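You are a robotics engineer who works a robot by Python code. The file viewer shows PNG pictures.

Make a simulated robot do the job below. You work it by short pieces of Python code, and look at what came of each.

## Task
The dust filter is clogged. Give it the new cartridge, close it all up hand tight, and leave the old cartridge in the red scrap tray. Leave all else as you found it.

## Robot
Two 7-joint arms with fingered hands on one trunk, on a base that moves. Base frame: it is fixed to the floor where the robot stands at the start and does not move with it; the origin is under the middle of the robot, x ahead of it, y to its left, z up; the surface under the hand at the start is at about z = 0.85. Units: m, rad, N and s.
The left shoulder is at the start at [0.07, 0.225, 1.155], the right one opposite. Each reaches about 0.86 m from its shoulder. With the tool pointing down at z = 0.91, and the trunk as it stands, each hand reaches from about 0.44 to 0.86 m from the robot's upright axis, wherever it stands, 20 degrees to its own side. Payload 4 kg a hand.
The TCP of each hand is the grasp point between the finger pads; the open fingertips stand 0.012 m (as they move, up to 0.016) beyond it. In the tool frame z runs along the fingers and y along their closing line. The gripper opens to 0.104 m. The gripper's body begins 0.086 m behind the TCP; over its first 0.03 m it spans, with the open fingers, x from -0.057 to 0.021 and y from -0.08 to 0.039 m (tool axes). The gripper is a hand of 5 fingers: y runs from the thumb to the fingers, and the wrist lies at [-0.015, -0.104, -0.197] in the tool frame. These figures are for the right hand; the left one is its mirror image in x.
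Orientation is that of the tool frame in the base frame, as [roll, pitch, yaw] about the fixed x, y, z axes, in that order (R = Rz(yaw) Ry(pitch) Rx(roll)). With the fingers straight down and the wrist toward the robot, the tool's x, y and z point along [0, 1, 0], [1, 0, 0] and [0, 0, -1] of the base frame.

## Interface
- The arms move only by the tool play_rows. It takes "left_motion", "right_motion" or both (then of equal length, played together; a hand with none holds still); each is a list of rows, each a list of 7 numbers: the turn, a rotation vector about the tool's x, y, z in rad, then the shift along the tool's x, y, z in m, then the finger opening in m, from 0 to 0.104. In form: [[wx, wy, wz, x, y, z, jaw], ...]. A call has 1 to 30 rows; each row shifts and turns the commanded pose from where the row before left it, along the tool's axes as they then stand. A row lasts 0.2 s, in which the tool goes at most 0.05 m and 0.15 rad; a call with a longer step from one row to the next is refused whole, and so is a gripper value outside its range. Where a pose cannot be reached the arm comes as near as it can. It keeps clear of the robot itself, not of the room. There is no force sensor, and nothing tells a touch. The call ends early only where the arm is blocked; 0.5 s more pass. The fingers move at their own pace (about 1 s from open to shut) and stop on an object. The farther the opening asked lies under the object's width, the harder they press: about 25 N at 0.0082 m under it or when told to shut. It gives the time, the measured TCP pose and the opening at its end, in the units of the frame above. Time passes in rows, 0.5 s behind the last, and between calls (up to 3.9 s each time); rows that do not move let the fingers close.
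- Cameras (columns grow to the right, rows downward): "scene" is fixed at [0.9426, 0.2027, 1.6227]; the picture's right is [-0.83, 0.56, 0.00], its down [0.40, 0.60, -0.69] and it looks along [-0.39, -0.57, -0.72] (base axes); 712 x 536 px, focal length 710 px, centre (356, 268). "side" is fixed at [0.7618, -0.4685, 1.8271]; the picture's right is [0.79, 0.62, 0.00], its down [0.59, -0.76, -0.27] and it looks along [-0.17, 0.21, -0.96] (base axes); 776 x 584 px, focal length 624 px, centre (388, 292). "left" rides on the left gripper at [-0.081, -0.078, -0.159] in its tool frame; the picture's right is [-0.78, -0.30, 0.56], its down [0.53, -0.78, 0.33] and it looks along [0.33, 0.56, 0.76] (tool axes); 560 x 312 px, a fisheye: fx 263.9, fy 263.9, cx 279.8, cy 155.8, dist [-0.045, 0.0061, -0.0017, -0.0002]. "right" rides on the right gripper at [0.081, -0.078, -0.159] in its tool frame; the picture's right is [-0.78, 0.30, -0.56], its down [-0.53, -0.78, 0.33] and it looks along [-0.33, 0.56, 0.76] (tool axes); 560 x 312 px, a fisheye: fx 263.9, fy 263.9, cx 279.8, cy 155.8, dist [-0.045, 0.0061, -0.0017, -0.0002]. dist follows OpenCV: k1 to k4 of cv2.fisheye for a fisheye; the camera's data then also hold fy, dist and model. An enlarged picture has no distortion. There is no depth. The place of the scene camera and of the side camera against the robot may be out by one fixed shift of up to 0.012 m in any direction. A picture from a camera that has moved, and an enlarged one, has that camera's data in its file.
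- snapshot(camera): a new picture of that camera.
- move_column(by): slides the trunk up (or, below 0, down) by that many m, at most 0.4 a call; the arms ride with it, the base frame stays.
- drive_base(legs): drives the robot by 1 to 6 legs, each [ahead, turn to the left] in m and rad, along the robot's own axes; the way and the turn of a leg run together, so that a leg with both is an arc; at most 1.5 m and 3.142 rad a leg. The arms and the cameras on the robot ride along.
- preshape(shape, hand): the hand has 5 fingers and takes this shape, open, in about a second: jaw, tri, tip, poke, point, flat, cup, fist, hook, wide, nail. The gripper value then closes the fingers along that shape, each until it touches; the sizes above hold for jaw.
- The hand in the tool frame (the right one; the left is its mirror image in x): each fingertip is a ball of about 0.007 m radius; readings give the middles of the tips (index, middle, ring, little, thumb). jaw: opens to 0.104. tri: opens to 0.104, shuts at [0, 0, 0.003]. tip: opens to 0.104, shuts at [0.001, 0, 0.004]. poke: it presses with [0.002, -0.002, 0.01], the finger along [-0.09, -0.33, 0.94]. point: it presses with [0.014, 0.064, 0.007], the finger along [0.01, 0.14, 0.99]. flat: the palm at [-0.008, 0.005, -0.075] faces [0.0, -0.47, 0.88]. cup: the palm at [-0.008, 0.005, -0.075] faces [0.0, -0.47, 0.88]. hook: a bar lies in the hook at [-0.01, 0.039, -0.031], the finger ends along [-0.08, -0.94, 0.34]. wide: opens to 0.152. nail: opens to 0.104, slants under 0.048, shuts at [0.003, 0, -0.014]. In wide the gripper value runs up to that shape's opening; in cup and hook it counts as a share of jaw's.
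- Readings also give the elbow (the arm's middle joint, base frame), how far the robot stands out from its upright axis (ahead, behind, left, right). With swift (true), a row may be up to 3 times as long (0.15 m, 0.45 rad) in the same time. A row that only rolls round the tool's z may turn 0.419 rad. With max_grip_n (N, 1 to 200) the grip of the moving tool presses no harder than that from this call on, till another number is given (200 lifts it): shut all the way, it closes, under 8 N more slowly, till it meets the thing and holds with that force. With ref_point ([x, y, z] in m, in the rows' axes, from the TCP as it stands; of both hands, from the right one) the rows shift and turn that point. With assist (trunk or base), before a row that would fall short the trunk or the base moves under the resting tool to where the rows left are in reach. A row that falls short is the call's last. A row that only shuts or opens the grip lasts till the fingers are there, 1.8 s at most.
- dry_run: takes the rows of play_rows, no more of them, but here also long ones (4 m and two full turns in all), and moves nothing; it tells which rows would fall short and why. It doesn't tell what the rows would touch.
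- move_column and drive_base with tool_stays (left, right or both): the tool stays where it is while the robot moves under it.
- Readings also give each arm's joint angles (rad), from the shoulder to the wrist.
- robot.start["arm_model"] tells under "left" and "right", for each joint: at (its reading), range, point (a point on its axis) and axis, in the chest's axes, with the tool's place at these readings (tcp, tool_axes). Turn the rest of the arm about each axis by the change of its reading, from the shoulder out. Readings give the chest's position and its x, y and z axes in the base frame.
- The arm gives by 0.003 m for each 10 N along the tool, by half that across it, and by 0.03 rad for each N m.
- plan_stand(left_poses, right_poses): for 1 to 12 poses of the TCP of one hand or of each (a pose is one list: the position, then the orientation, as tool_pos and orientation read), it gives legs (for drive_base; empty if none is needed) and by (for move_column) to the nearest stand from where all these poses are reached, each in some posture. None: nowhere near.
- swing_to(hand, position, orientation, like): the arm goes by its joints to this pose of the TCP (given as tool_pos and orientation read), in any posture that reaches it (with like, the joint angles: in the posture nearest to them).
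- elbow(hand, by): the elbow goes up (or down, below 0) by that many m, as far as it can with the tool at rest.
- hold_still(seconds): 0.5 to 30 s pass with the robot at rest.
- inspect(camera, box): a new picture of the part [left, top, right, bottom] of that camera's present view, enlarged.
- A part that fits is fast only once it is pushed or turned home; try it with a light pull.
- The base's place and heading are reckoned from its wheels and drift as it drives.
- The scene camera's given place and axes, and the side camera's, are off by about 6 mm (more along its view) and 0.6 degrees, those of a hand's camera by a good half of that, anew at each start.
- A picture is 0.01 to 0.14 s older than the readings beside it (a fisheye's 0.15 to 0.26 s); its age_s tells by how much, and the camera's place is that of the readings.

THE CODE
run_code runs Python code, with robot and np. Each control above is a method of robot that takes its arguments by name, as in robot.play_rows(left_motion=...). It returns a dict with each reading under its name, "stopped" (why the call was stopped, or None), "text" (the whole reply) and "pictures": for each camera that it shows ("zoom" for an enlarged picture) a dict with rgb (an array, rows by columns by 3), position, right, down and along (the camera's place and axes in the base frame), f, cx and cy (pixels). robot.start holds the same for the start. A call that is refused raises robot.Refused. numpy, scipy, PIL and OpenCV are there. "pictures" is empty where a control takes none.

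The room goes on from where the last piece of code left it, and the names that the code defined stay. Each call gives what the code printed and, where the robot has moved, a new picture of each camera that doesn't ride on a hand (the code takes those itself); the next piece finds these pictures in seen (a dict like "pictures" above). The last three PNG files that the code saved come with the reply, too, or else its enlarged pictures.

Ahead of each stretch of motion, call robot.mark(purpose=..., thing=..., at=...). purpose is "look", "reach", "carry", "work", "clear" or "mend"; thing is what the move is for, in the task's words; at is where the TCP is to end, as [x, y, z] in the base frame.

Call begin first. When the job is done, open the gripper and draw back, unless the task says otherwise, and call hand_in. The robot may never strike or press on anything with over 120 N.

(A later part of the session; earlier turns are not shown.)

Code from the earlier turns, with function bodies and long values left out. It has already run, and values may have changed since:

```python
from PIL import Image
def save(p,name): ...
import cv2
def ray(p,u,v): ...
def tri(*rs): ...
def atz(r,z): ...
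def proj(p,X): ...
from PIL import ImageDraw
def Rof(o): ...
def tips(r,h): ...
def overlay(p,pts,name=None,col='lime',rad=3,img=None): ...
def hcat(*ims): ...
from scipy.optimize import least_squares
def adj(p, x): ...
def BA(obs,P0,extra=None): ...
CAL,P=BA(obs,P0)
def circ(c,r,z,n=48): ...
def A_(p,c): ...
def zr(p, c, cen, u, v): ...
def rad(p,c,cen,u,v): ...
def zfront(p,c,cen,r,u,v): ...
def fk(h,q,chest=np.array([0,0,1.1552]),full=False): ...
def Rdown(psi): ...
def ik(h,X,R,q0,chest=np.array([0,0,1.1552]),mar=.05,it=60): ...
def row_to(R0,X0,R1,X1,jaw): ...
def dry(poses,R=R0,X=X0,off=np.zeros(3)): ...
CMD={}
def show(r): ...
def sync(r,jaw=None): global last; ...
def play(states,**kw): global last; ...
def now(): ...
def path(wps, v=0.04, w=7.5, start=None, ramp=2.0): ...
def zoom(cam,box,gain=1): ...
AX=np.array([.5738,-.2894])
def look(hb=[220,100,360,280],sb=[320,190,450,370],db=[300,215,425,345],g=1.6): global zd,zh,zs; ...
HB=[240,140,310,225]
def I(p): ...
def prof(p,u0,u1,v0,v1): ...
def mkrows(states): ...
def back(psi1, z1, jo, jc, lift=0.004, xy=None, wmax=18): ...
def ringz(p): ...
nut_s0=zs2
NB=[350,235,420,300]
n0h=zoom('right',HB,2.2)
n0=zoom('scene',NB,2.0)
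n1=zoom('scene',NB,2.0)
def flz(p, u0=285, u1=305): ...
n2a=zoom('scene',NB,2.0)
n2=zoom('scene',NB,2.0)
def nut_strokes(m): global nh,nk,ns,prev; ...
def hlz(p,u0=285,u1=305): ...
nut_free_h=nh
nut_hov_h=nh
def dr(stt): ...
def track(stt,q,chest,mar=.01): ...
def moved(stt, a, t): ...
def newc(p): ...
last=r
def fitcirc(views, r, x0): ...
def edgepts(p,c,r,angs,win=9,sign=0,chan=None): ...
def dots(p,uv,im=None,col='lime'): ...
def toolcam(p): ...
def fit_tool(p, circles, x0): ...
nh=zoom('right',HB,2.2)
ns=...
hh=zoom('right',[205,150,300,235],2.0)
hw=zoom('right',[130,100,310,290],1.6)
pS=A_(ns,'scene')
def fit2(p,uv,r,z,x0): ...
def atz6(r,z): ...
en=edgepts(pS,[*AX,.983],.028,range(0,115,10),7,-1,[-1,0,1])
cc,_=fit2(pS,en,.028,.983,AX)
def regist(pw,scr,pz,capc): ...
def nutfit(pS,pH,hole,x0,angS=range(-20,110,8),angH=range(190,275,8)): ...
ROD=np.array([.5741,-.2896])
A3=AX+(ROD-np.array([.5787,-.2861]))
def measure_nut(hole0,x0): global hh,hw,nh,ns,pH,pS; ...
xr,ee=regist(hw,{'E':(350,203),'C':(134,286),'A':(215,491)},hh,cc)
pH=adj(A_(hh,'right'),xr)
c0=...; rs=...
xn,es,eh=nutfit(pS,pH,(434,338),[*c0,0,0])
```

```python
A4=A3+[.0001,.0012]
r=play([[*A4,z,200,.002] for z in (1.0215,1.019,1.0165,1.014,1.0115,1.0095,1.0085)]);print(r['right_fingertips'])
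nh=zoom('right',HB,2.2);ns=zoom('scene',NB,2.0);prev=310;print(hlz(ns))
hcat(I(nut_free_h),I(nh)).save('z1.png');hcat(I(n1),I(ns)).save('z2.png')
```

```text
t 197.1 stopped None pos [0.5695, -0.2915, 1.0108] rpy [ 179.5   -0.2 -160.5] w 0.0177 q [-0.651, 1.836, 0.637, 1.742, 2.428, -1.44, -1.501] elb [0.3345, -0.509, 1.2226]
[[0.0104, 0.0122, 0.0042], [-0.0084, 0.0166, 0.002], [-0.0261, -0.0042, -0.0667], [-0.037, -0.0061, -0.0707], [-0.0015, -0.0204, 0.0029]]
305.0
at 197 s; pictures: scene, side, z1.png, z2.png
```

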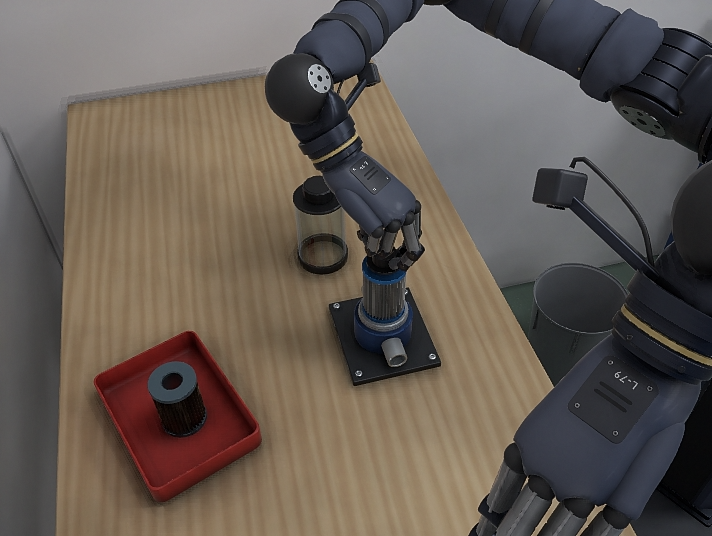

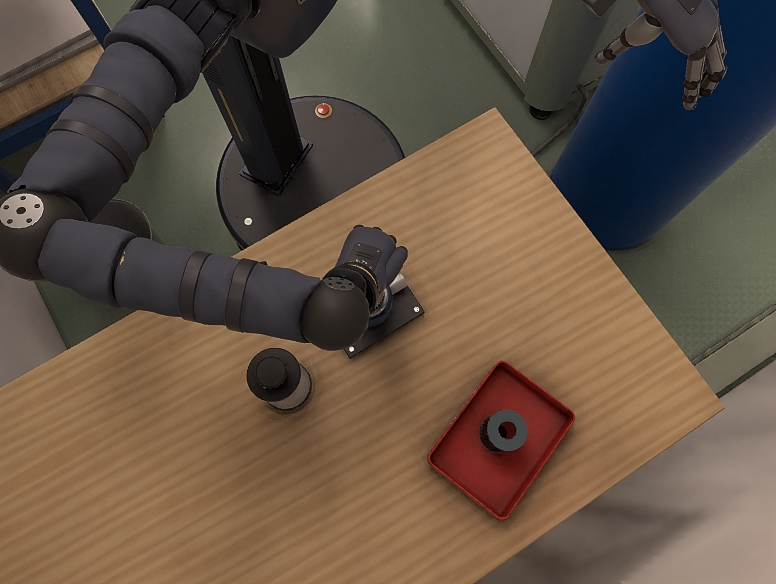

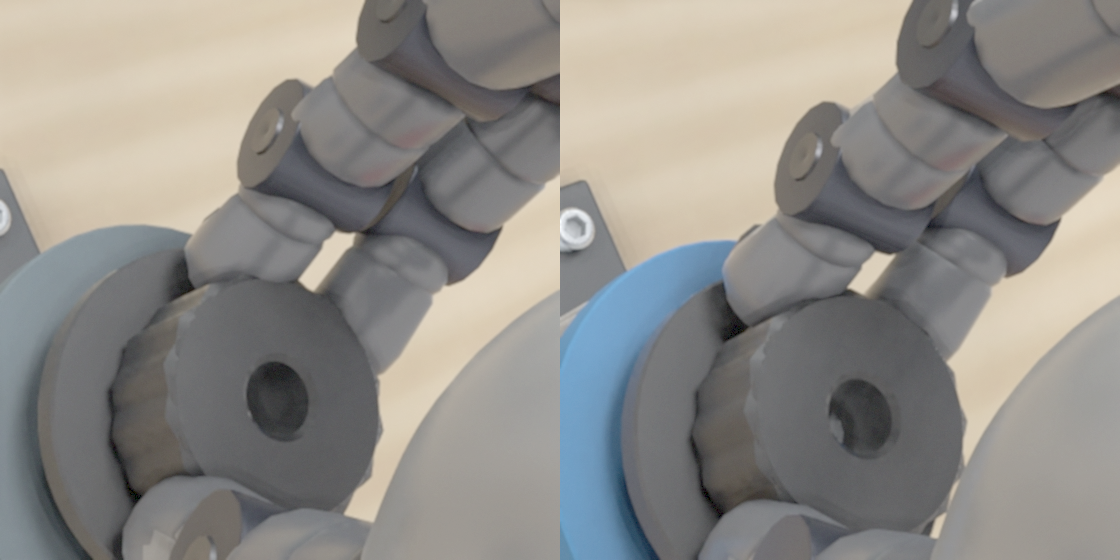

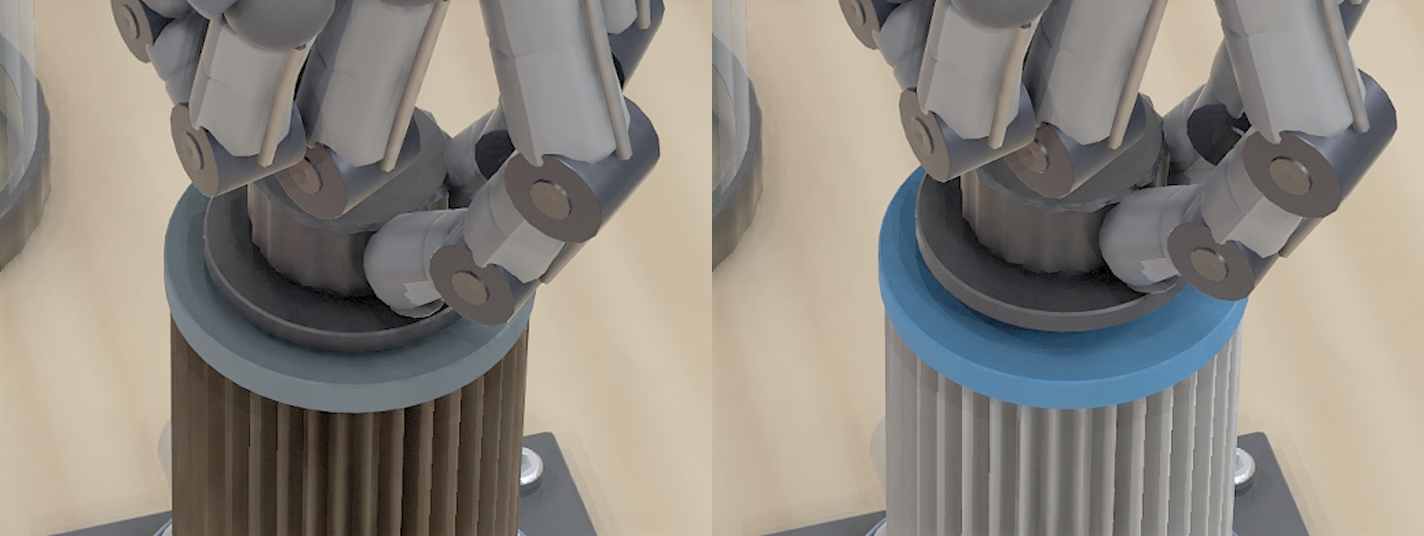

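```python
off=(atz6(ray(toolcam(nh),301,419),-.002)-atz6(ray(toolcam(nh),285,404),-.002))[:2];print(off)
def Ro(psi): return Rdown(np.radians(psi))[:2,:2]
C0=A4+Ro(200)@off;print(C0)
C1=np.array([.5728,-.2908])
base=path([[*C1,1.0068,0,.002]],w=7.8,start=np.r_[C0,1.0085,200,.002],ramp=3)
stt=[[*(np.array(s[:2])-Ro(s[3])@off),*s[2:]] for s in base]
t=dr(stt);print(t)
robot.mark(purpose='work',thing='screw the knurled nut down',at=[*C1,1.004])
if t=='ok':
    r=play(stt);print(r['right_fingertips'])
    nh=zoom('right',HB,2.2);ns=zoom('scene',NB,2.0);prev=312;print(hlz(ns))
    hcat(I(n0h),I(nh)).save('z1.png');hcat(I(n0),I(ns)).save('z2.png')
```

```text
[-0.00256992 -0.00057217]
[ 0.57191063 -0.2913587 ]
ok
t 203.3 stopped None pos [0.5764, -0.2925, 1.0101] rpy [179.6  -0.5  -0.3] w 0.0177 q [-0.682, 2.262, 0.653, 2.122, 1.649, -1.765, 2.676] elb [0.4036, -0.4312, 1.3147]
[[0.0077, 0.0127, 0.004], [-0.0085, 0.0162, 0.0031], [-0.0261, -0.0042, -0.0667], [-0.037, -0.0061, -0.0707], [-0.0002, -0.0203, 0.0029]]
308.0
at 203 s; pictures: scene, side, z1.png, z2.png
```

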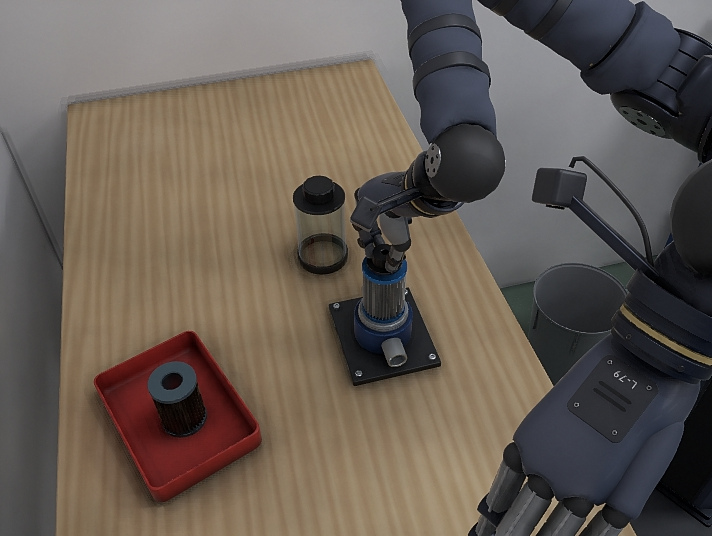

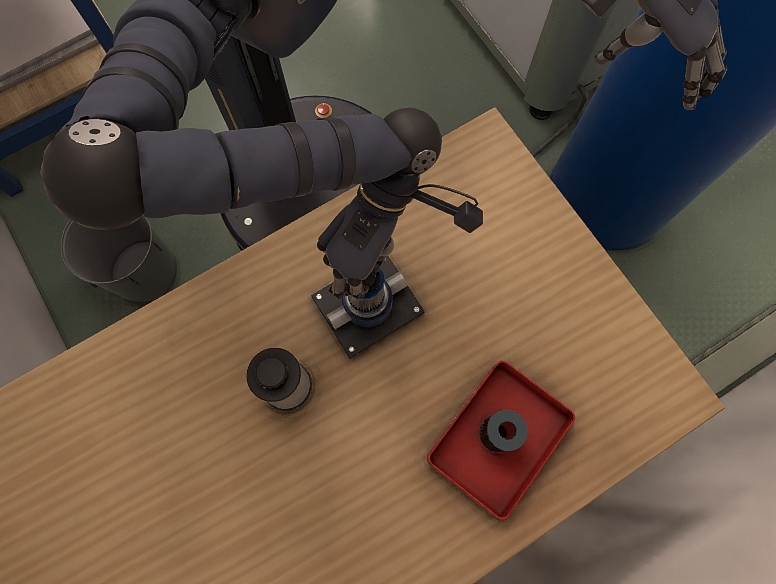

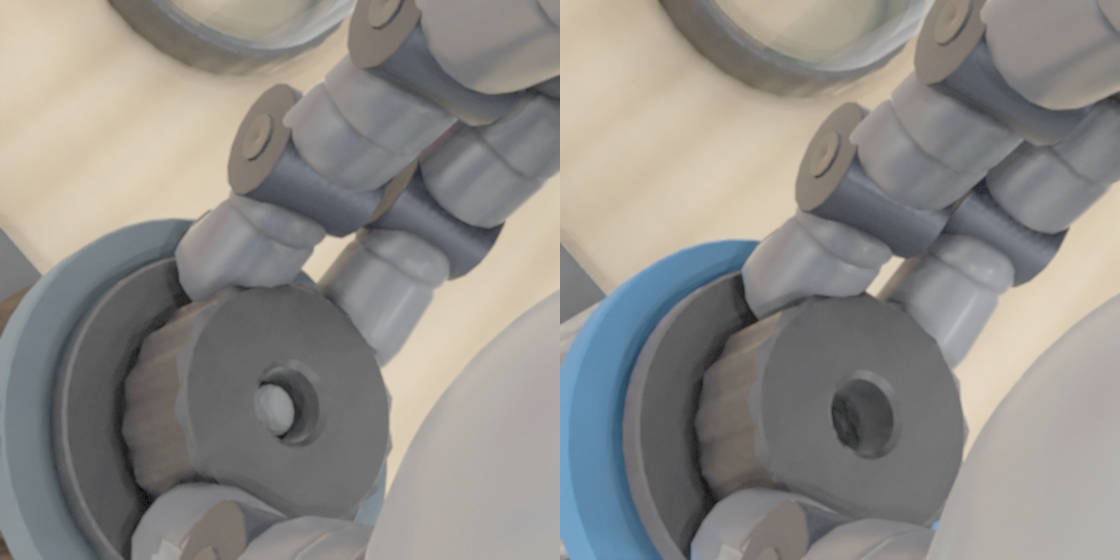

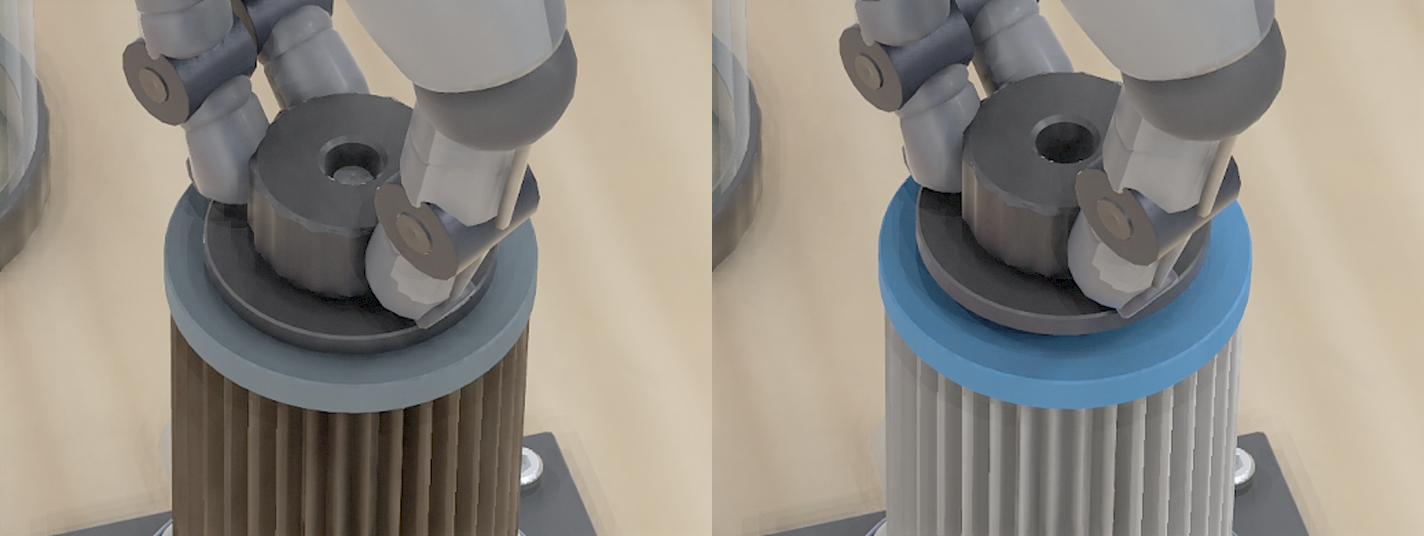

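```python
CA=np.array([.5722,-.2910]);CB0=np.array([.5728,-.2908])
cur=308.0;prev=316
def nut_down(m):
    global cur,prev,nh,ns,nh_a
    for i in range(m):
        k=(329-cur)/3.36;z0=1.0043+.0007*k
        r=play(back(200,z0,.048,.002,lift=.003,xy=CA))
        nh_a=zoom('right',HB,2.2);a=hlz(zoom('scene',NB,2.0))
        r=play(path([[*CB0,z0-.001,0,.002]],w=8.4))
        nh=zoom('right',HB,2.2);ns=zoom('scene',NB,2.0);b=hlz(ns);print('stroke',a,b)
        d=b-cur;cur=b;prev=min(cur+8,328)
        if r['stopped'] or not 2<d<5.2: break
    hcat(I(nh_a),I(nh)).save('z1.png');hcat(I(n0),I(ns)).save('z2.png')
nut_down(2)
```

```text
t 208.7 stopped None pos [0.5721, -0.2911, 1.0091] rpy [ 179.7    0.  -160.5] w 0.0229 q [-0.504, 1.922, 0.428, 1.733, 2.517, -1.389, -1.574] elb [0.3346, -0.5007, 1.2495]
t 214.4 stopped None pos [0.572, -0.2917, 1.0102] rpy [ 1.8e+02  1.0e-01 -6.0e-01] w 0.0198 q [-0.618, 2.299, 0.593, 2.126, 1.696, -1.724, 2.662] elb [0.3956, -0.4238, 1.3245]
stroke 308.5 311.5
t 220.3 stopped None pos [0.5712, -0.2912, 1.0106] rpy [ 1.797e+02 -1.000e-01 -1.603e+02] w 0.021 q [-0.494, 1.927, 0.41, 1.738, 2.524, -1.382, -1.583] elb [0.3365, -0.5008, 1.2518]
t 225.8 stopped None pos [0.5738, -0.2937, 1.01] rpy [-1.8e+02 -4.0e-01  1.0e-01] w 0.0162 q [-0.6, 2.302, 0.576, 2.131, 1.693, -1.71, 2.651] elb [0.3919, -0.4231, 1.3297]
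stroke 311.5 315.0
at 226 s; pictures: scene, side, z1.png, z2.png
```

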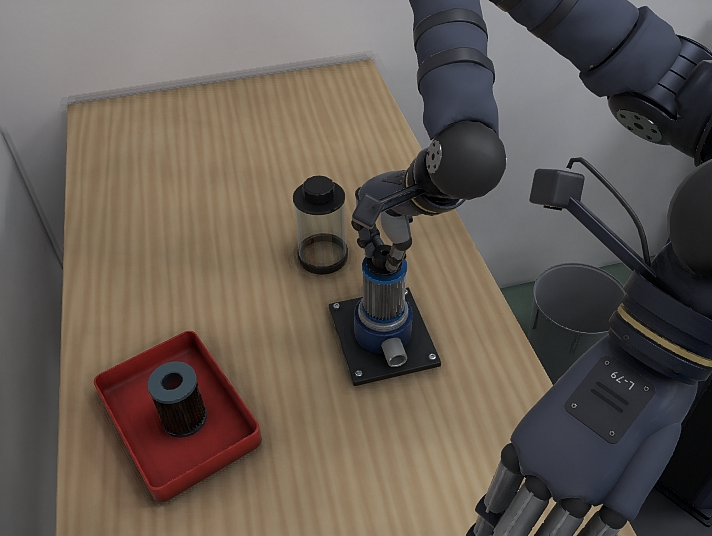

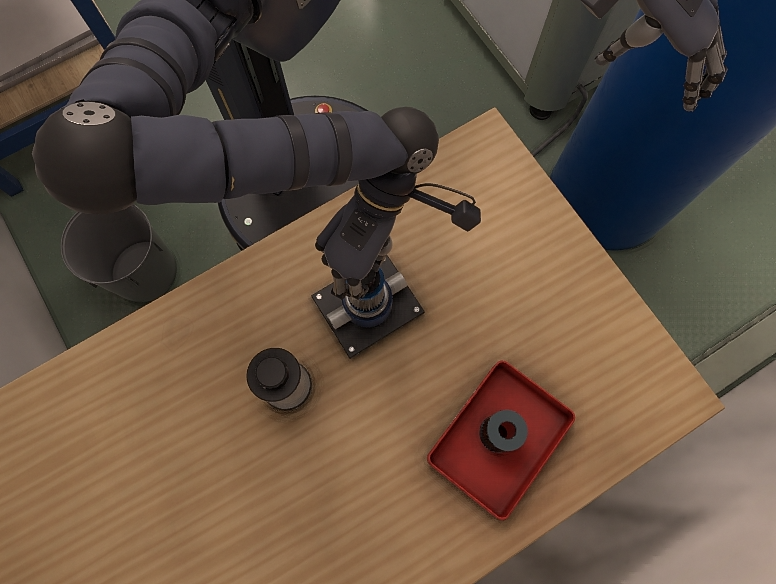

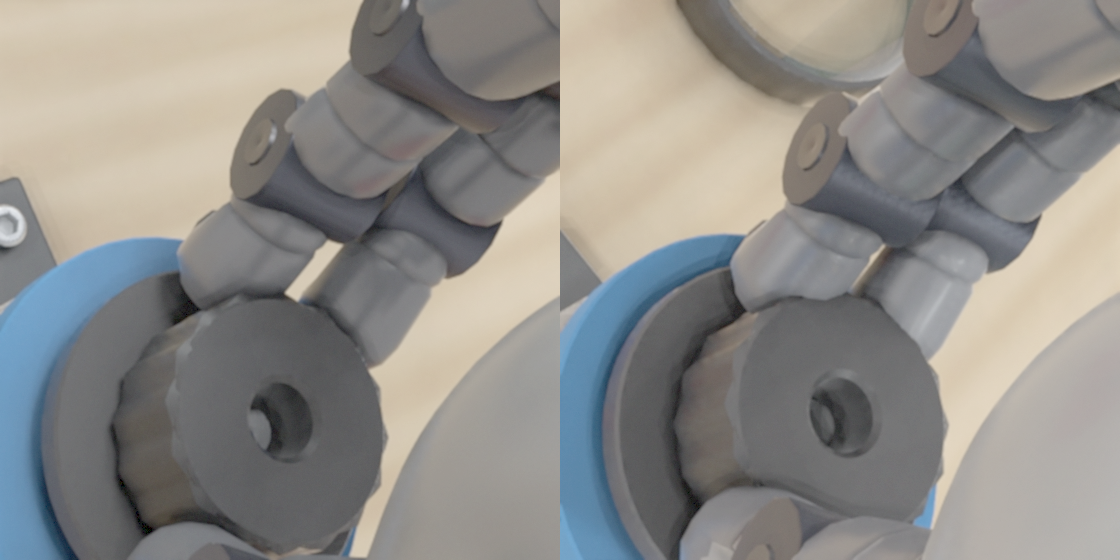

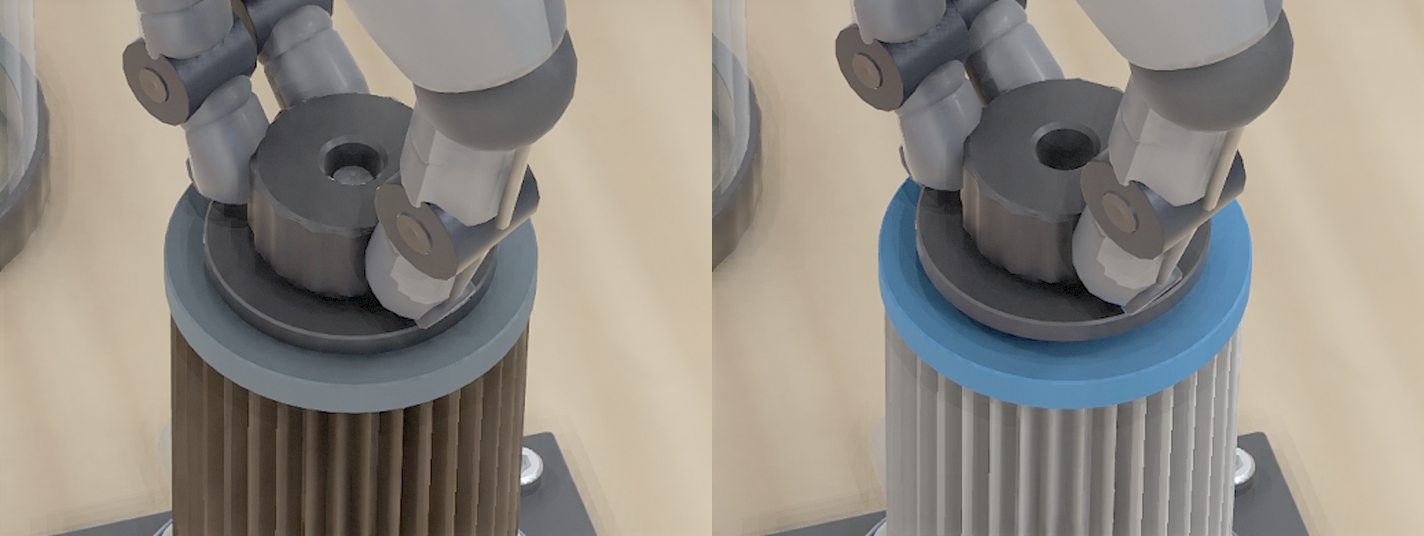

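```python
CA=CA+[.0009,-.0009];CB0=CB0+[-.0004,.0002]
def nut_down(m):
    global cur,prev,nh,ns,nh_a
    for i in range(m):
        k=(329-cur)/3.36;z0=1.0033+.0007*k
        r=play(back(200,z0,.048,.002,lift=.003,xy=CA))
        nh_a=zoom('right',HB,2.2);a=hlz(zoom('scene',NB,2.0))
        r=play(path([[*CB0,z0-.001,0,.002]],w=8.4))
        nh=zoom('right',HB,2.2);ns=zoom('scene',NB,2.0);b=hlz(ns);print('stroke',a,b)
        d=b-cur;cur=b;prev=min(cur+8,328)
        if r['stopped'] or not 2<d<5.2: break
    hcat(I(nh_a),I(nh)).save('z1.png');hcat(I(n0),I(ns)).save('z2.png')
nut_down(3)
```

```text
t 231.4 stopped None pos [0.5732, -0.2935, 1.0079] rpy [ 179.7   -0.2 -160.3] w 0.0212 q [-0.497, 1.932, 0.398, 1.733, 2.527, -1.374, -1.595] elb [0.3394, -0.5009, 1.2568]
t 237.1 stopped None pos [0.573, -0.2906, 1.0081] rpy [-1.799e+02 -1.000e-01 -1.000e-01] w 0.0178 q [-0.595, 2.316, 0.557, 2.133, 1.702, -1.689, 2.655] elb [0.3945, -0.4197, 1.3348]
stroke 315.0 318.0
t 242.8 stopped None pos [0.5719, -0.2925, 1.0101] rpy [ 1.799e+02  1.000e-01 -1.602e+02] w 0.0221 q [-0.485, 1.934, 0.389, 1.738, 2.529, -1.375, -1.593] elb [0.3361, -0.5024, 1.2506]
t 248.4 stopped None pos [0.573, -0.2912, 1.0086] rpy [-1.799e+02  0.000e+00 -1.000e-01] w 0.0178 q [-0.593, 2.32, 0.555, 2.131, 1.703, -1.688, 2.655] elb [0.3941, -0.4191, 1.3339]
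stroke 318.5 321.5
t 254.4 stopped None pos [0.5711, -0.2931, 1.0076] rpy [ 1.795e+02 -1.000e-01 -1.603e+02] w 0.0213 q [0.789, 1.213, -0.4, 1.731, 2.047, -1.847, -1.194] elb [0.3623, -0.498, 1.0767]
t 260.0 stopped None pos [0.5749, -0.2907, 1.0083] rpy [-179.6   -0.3   -0.2] w 0.0169 q [-0.543, 2.377, 0.482, 2.129, 1.738, -1.618, 2.644] elb [0.3911, -0.4074, 1.3483]
stroke 321.5 325.0
at 260 s; pictures: scene, side, z1.png, z2.png
```

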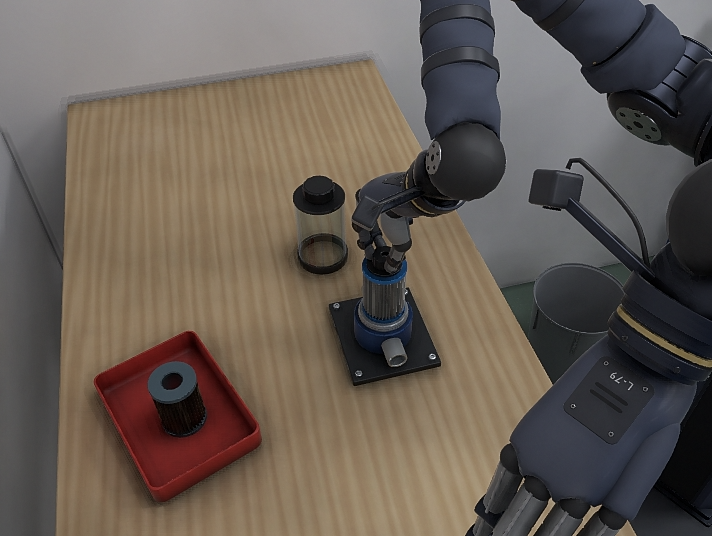

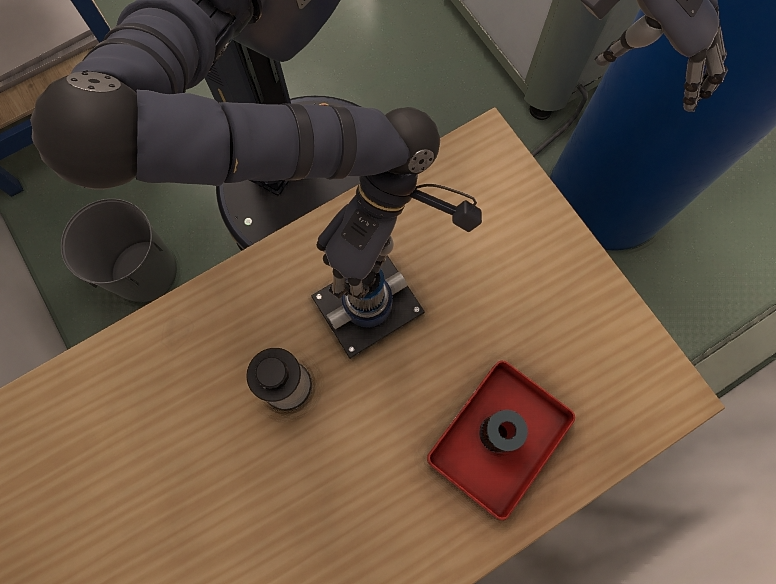

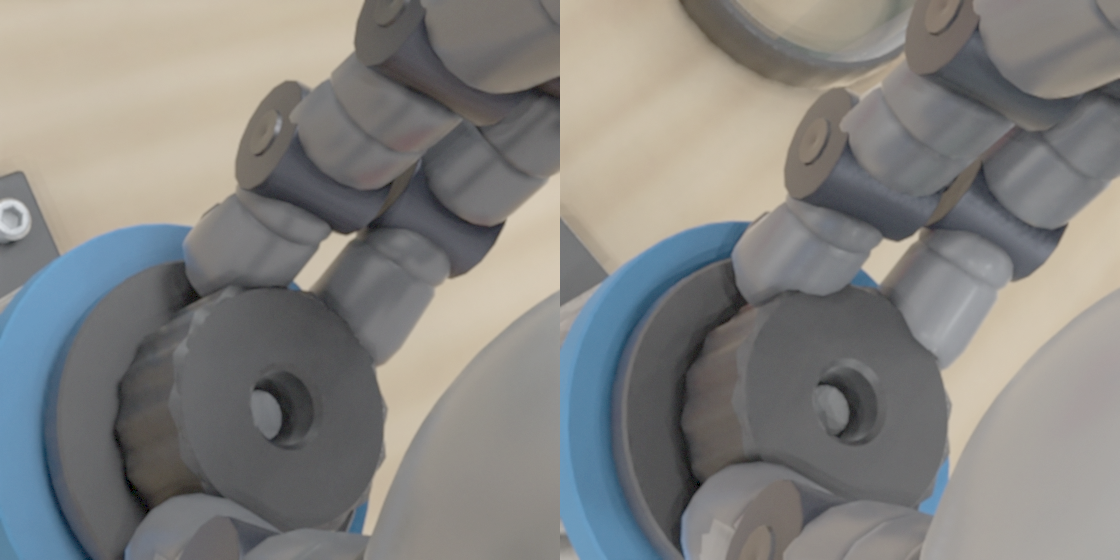

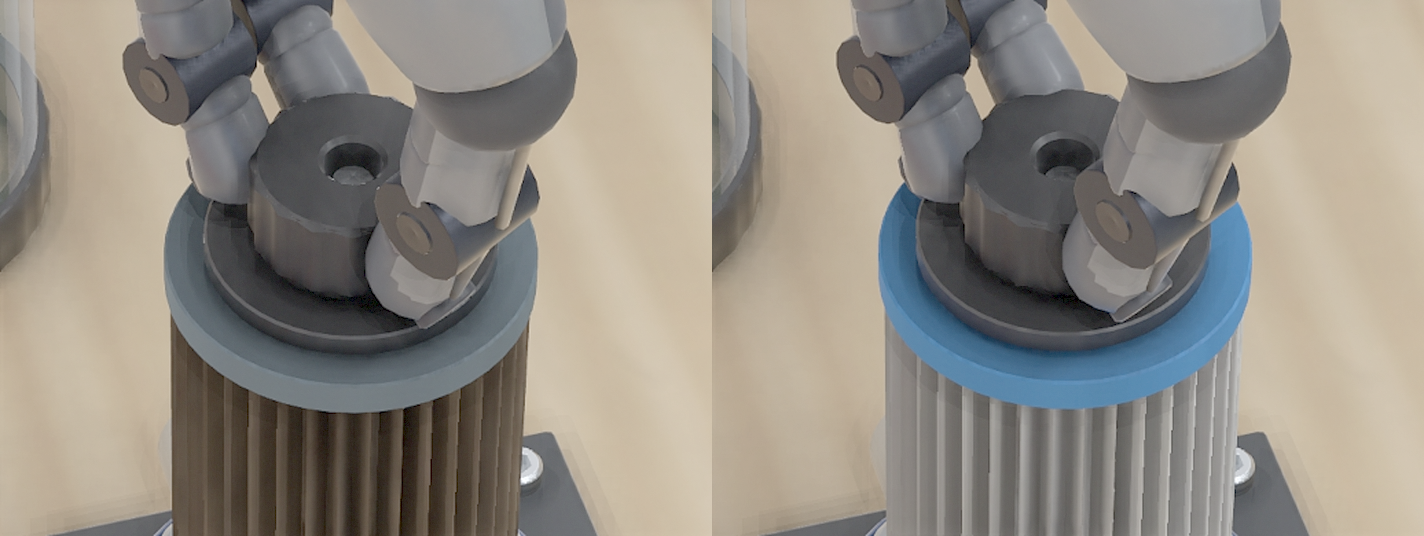

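```python
def hl_sub(p,v0,us=range(250,345)):
    # sub-pixel row of the flange's bright chamfer line, against its ellipse
    a=cv2.GaussianBlur(np.asarray(p['rgb']).astype('float32').mean(2),(0,0),1.0)
    ell=proj(A_(p,'scene'),circ(ROD,.0218,.9925,720));ell=ell[ell[:,1]>ell[:,1].mean()];ell=ell[np.argsort(ell[:,0])]
    vv=np.interp(list(us),ell[:,0],ell[:,1]);vv=vv-np.interp(295,ell[:,0],ell[:,1])
    s=np.arange(-6,6.01,.05)+v0
    g=cv2.remap(a,np.tile(np.array(us,'float32'),(len(s),1)),(vv[None]+s[:,None]).astype('float32'),cv2.INTER_CUBIC).mean(1)
    g=g-cv2.GaussianBlur(g[:,None],(0,0),60)[:,0]
    i=np.argmax(g);w=np.clip(g-g[i]*.5,0,None);return round(float((w*s).sum()/w.sum()),2)
print([hl_sub(p,v) for p,v in ((nut_s0,329),(n0,329),(n1,325.5),(n2a,325.5),(n2,322.5),(ns,325))])
n_325=ns
nut_down(1);print(hl_sub(ns,328));print(last['right_fingertips'])
```

```text
[329.01, 328.97, 325.73, 325.72, 322.48, 325.13]
t 266.4 stopped None pos [0.5698, -0.2923, 1.0109] rpy [ 1.797e+02  1.000e-01 -1.601e+02] w 0.0198 q [0.78, 1.201, -0.374, 1.735, 2.039, -1.864, -1.185] elb [0.362, -0.4956, 1.072]
t 272.0 stopped None pos [0.5727, -0.2903, 1.01] rpy [-1.797e+02 -2.000e-01  1.000e-01] w 0.0177 q [-0.536, 2.386, 0.473, 2.129, 1.745, -1.611, 2.637] elb [0.3895, -0.4038, 1.3505]
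stroke 325.0 328.5
328.41
[[0.0095, 0.0165, 0.0037], [-0.0092, 0.0172, 0.005], [-0.0249, -0.0039, -0.0647], [-0.0372, -0.0053, -0.0709], [0.0021, -0.0184, 0.0026]]
at 272 s; pictures: scene, side, z1.png, z2.png
```

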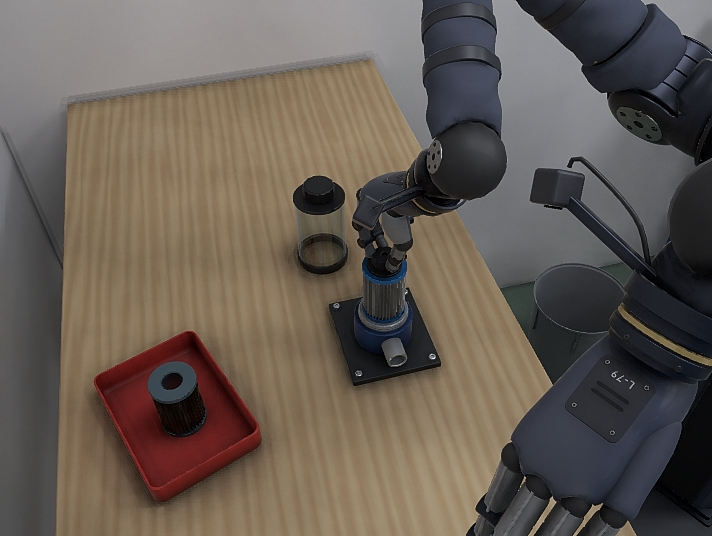

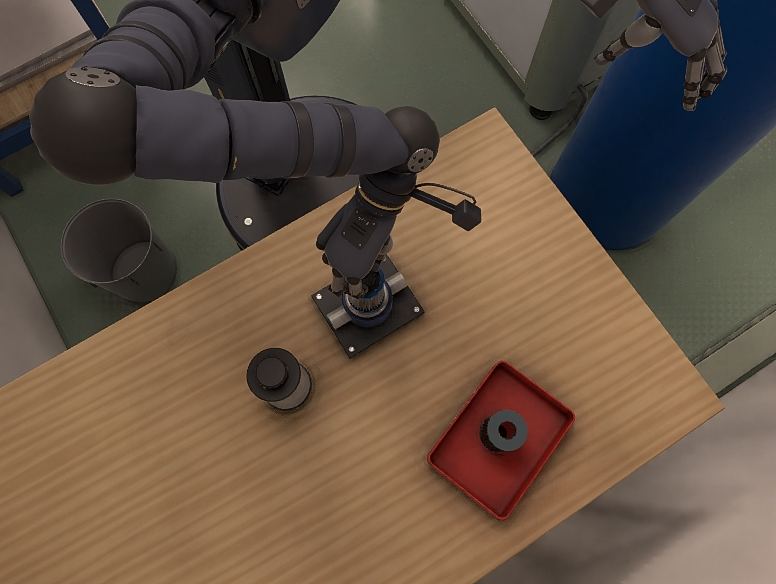

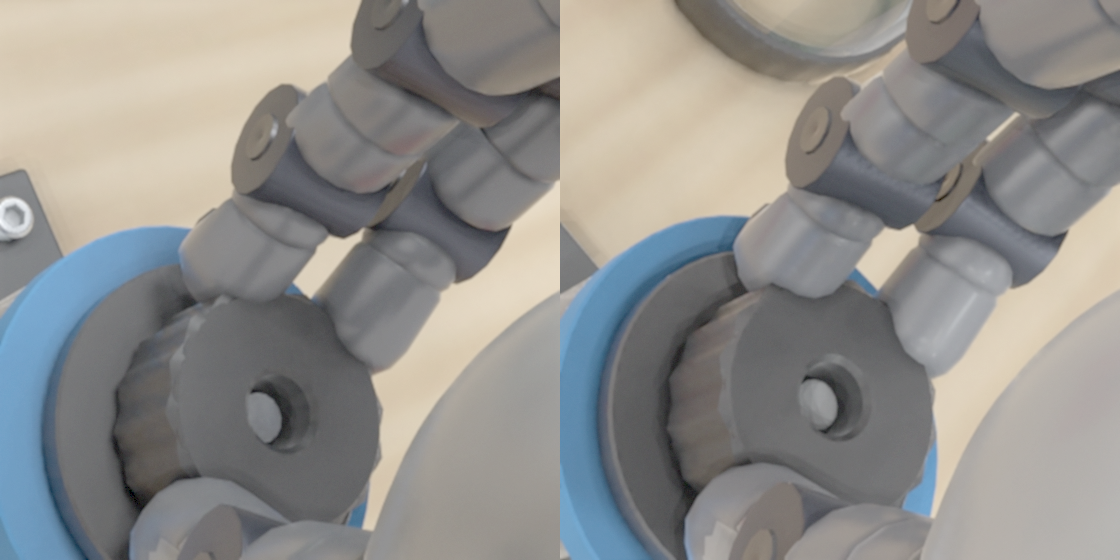

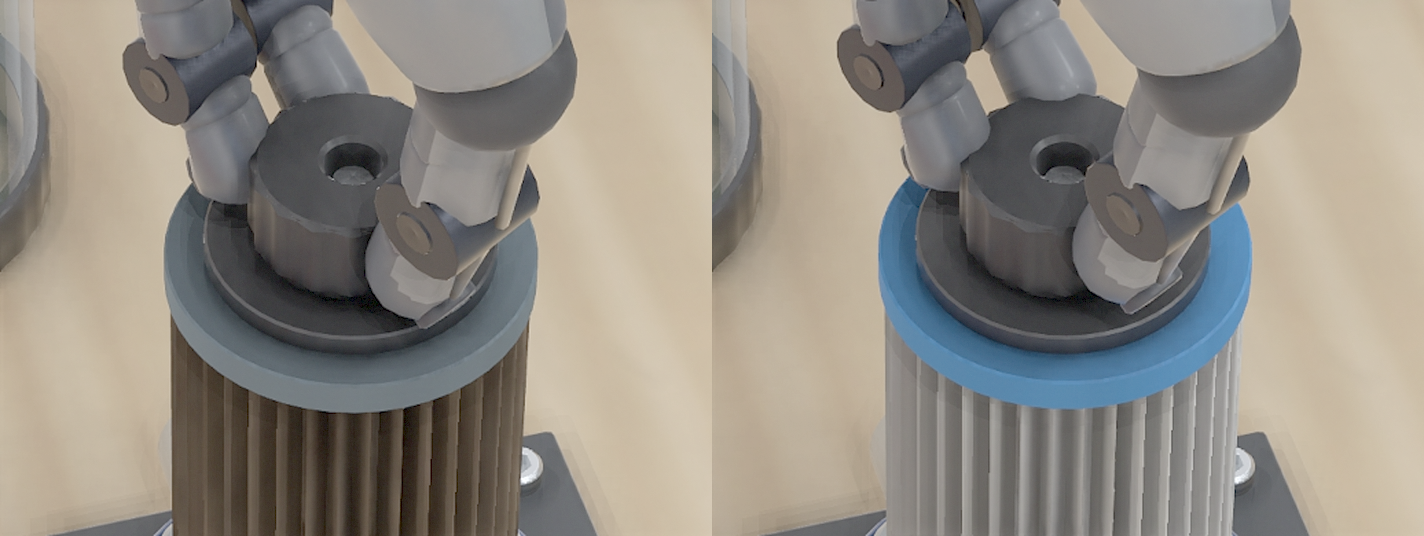

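```python
CMD['X'][2]=1.0098
CM=np.array([.5728,-.2913])
r=play(back(90,1.0063,.048,.002,lift=.002,xy=CM));print(r['right_fingertips'])
nh_a=zoom('right',HB,2.2);ns_a=zoom('scene',NB,2.0);print(hl_sub(ns_a,328.5,range(250,345)),hl_sub(ns_a,328.5,range(340,430)),hl_sub(nut_s0,329,range(340,430)))
r=play(path([[*CM,1.0061,45,.002]],w=5));print(r['right_fingertips'])
nh=zoom('right',HB,2.2);ns=zoom('scene',NB,2.0);print(hl_sub(ns,329),hl_sub(ns,329,range(340,430)))
hcat(I(nh_a),I(nh)).save('z1.png');hcat(I(ns_a),I(ns)).save('z2.png')
```

```text
t 277.8 stopped None pos [0.5725, -0.2919, 1.007] rpy [-1.798e+02 -1.000e-01  8.980e+01] w 0.0202 q [0.45, 1.801, -0.332, 2.386, 1.272, -1.119, 1.016] elb [0.2515, -0.532, 1.22]
[[0.0078, 0.0178, 0.004], [-0.0087, 0.0177, 0.0033], [-0.0255, -0.0054, -0.0652], [-0.0367, -0.006, -0.0702], [0.0003, -0.0168, 0.0034]]
326.91 328.01 328.78
t 280.4 stopped None pos [0.5707, -0.2906, 1.0056] rpy [ 1.799e+02 -1.000e-01  4.490e+01] w 0.0194 q [1.236, 1.297, -1.007, 2.386, 1.037, -2.018, 1.791] elb [0.3646, -0.4999, 1.1329]
[[0.0078, 0.0178, 0.004], [-0.0087, 0.0177, 0.0033], [-0.0248, -0.0044, -0.0662], [-0.0369, -0.0053, -0.0711], [-0.0008, -0.017, 0.0021]]
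329.09 328.58
at 280 s; pictures: scene, side, z1.png, z2.png
```

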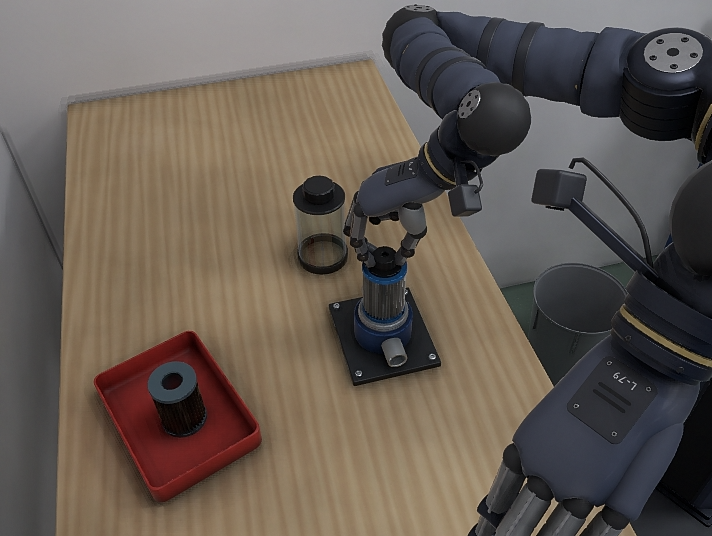

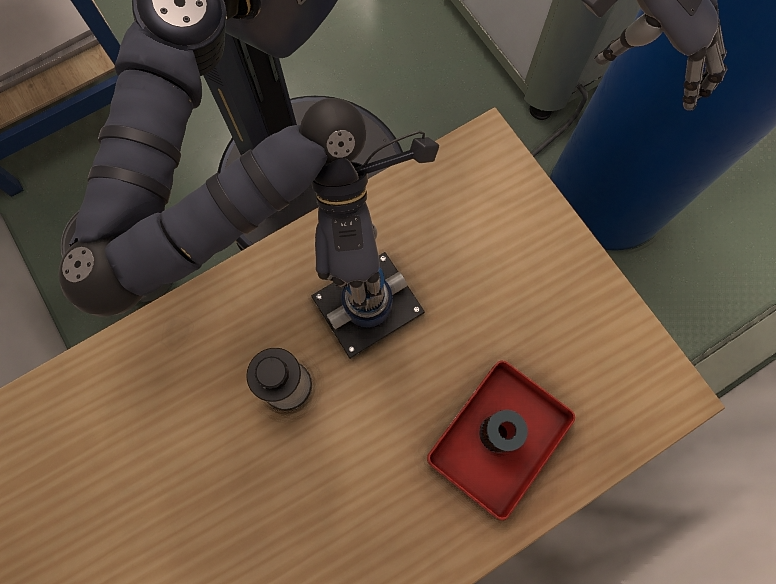

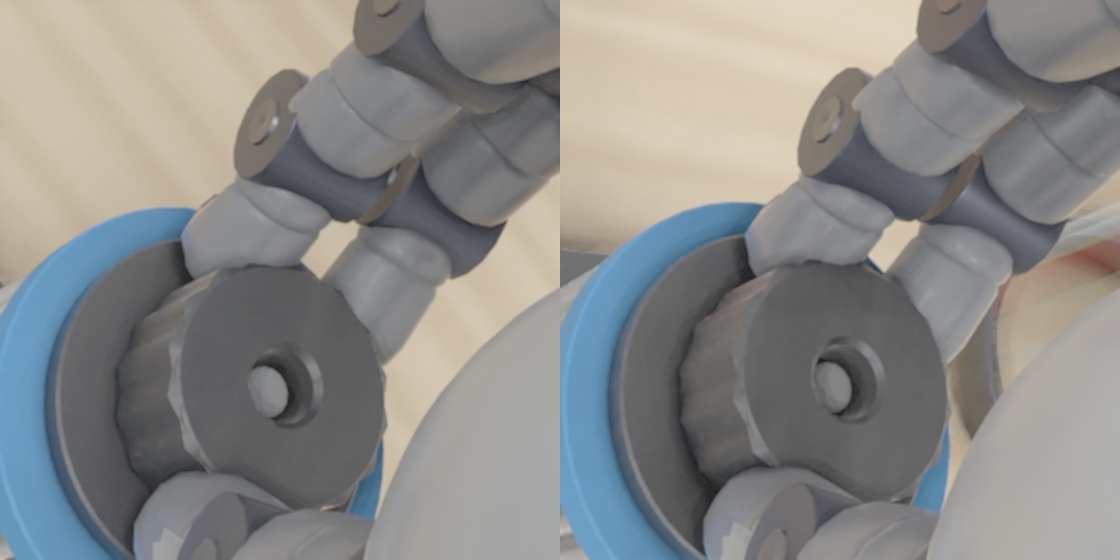

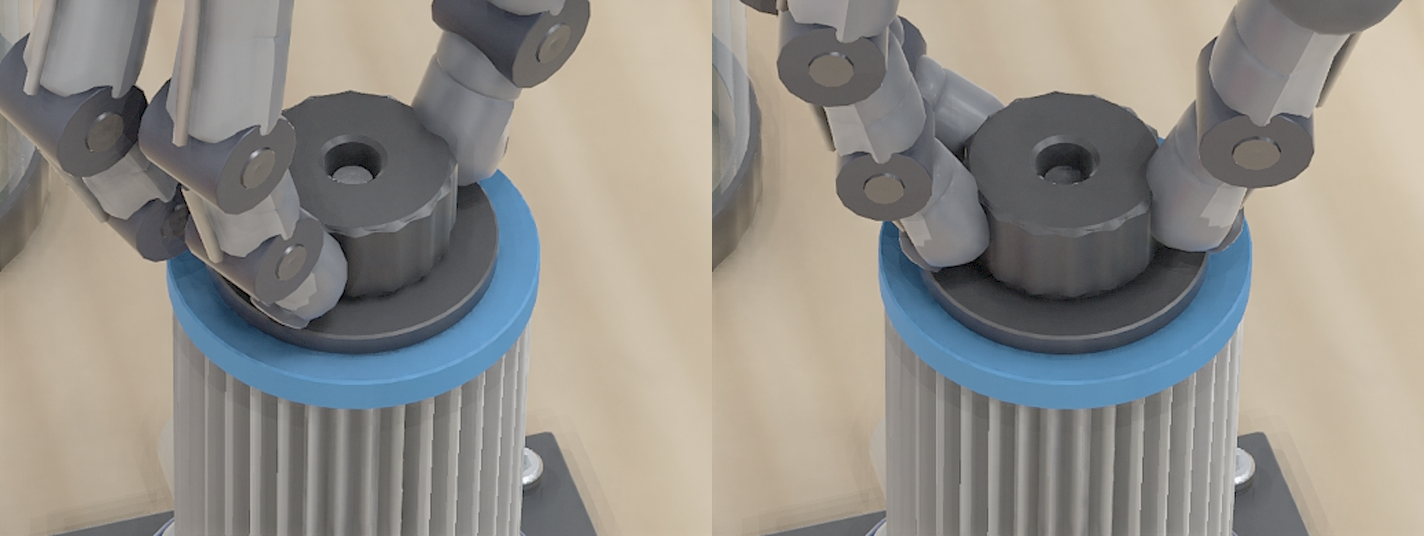

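```python
def unwrap(p,c,z,r0,r1,a0=-40,a1=150,H=50,ppd=6):
    an=np.radians(np.arange(a0,a1,1/ppd));rr=np.linspace(r0,r1,H)
    X=np.stack([c[0]+rr[:,None]*np.cos(an),c[1]+rr[:,None]*np.sin(an),np.full((H,len(an)),z)],-1).reshape(-1,3)
    uv=proj(p,X).reshape(H,len(an),2).astype('float32')
    return cv2.remap(np.asarray(p['rgb']).astype('uint8'),uv[...,0],uv[...,1],cv2.INTER_CUBIC)
def strips(ps,name,z=1.0078,r0=.0125,r1=.0185,a0=-30,a1=330,ppd=3.5):
    im=np.vstack([np.vstack([unwrap(A_(p,'scene'),ROD,z,r0,r1,a0,a1,ppd=ppd),np.zeros((3,len(np.arange(a0,a1,1/ppd)),3),'uint8')]) for p in ps])
    im=Image.fromarray(np.clip((im.astype(float)-40)*1.8,0,255).astype('uint8'));dd=ImageDraw.Draw(im)
    for a in range(0,a1,30): dd.text(((a-a0)*ppd,0),str(a),fill='yellow')
    im.save(name)
ns_45=ns;nh_45=nh
strips([nut_s0,n0,ns_a,ns_45],'z1.png')
print(dr(path([[*CM,1.006,0,.002]],w=5)))
```

```text
ok
at 280 s; pictures: scene, side, z1.png
```

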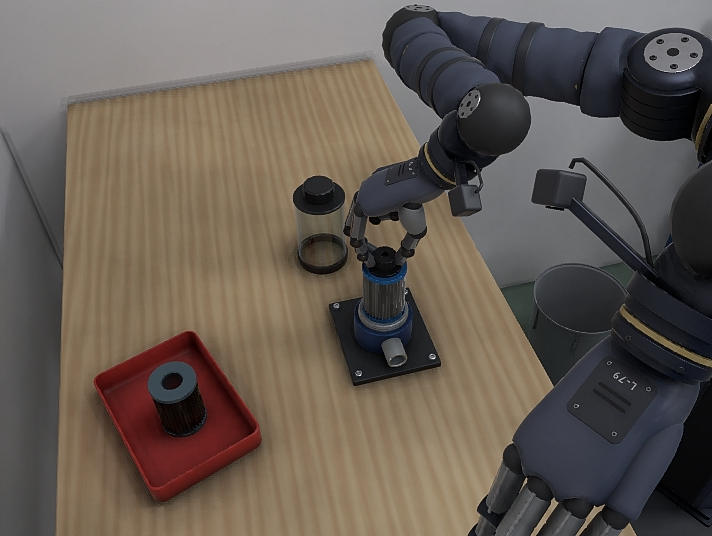

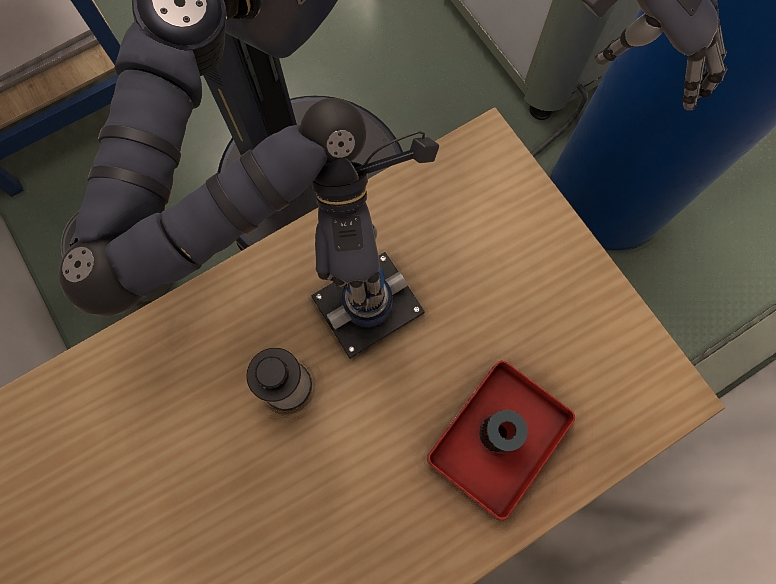

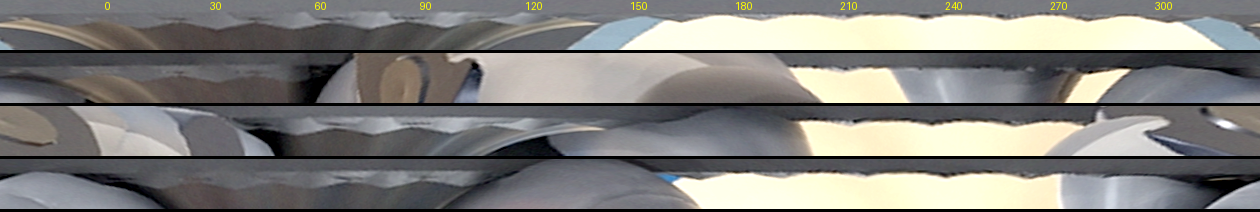

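```python
r=play([[*CM,1.0061,a,.002] for a in (42,38,34,31,30)]);print(r['right_fingertips'])
nh=zoom('right',HB,2.2);ns=zoom('scene',NB,2.0);print(hl_sub(ns,329),hl_sub(ns,329,range(340,430)))
ns_30=ns;nh_30=nh
strips([nut_s0,ns_a,ns_45,ns_30],'z1.png');hcat(I(nh_45),I(nh)).save('z2.png')
```

```text
t 281.9 stopped None pos [0.571, -0.2905, 1.0055] rpy [-180.     0.    30.1] w 0.0194 q [1.81, 1.239, -1.656, 2.321, 1.194, -2.016, 2.145] elb [0.3838, -0.4882, 1.1877]
[[0.0078, 0.0178, 0.004], [-0.0087, 0.0177, 0.0033], [-0.0248, -0.0044, -0.0662], [-0.0369, -0.0053, -0.0711], [-0.0008, -0.017, 0.0021]]
329.22 328.72
at 282 s; pictures: scene, side, z1.png, z2.png
```

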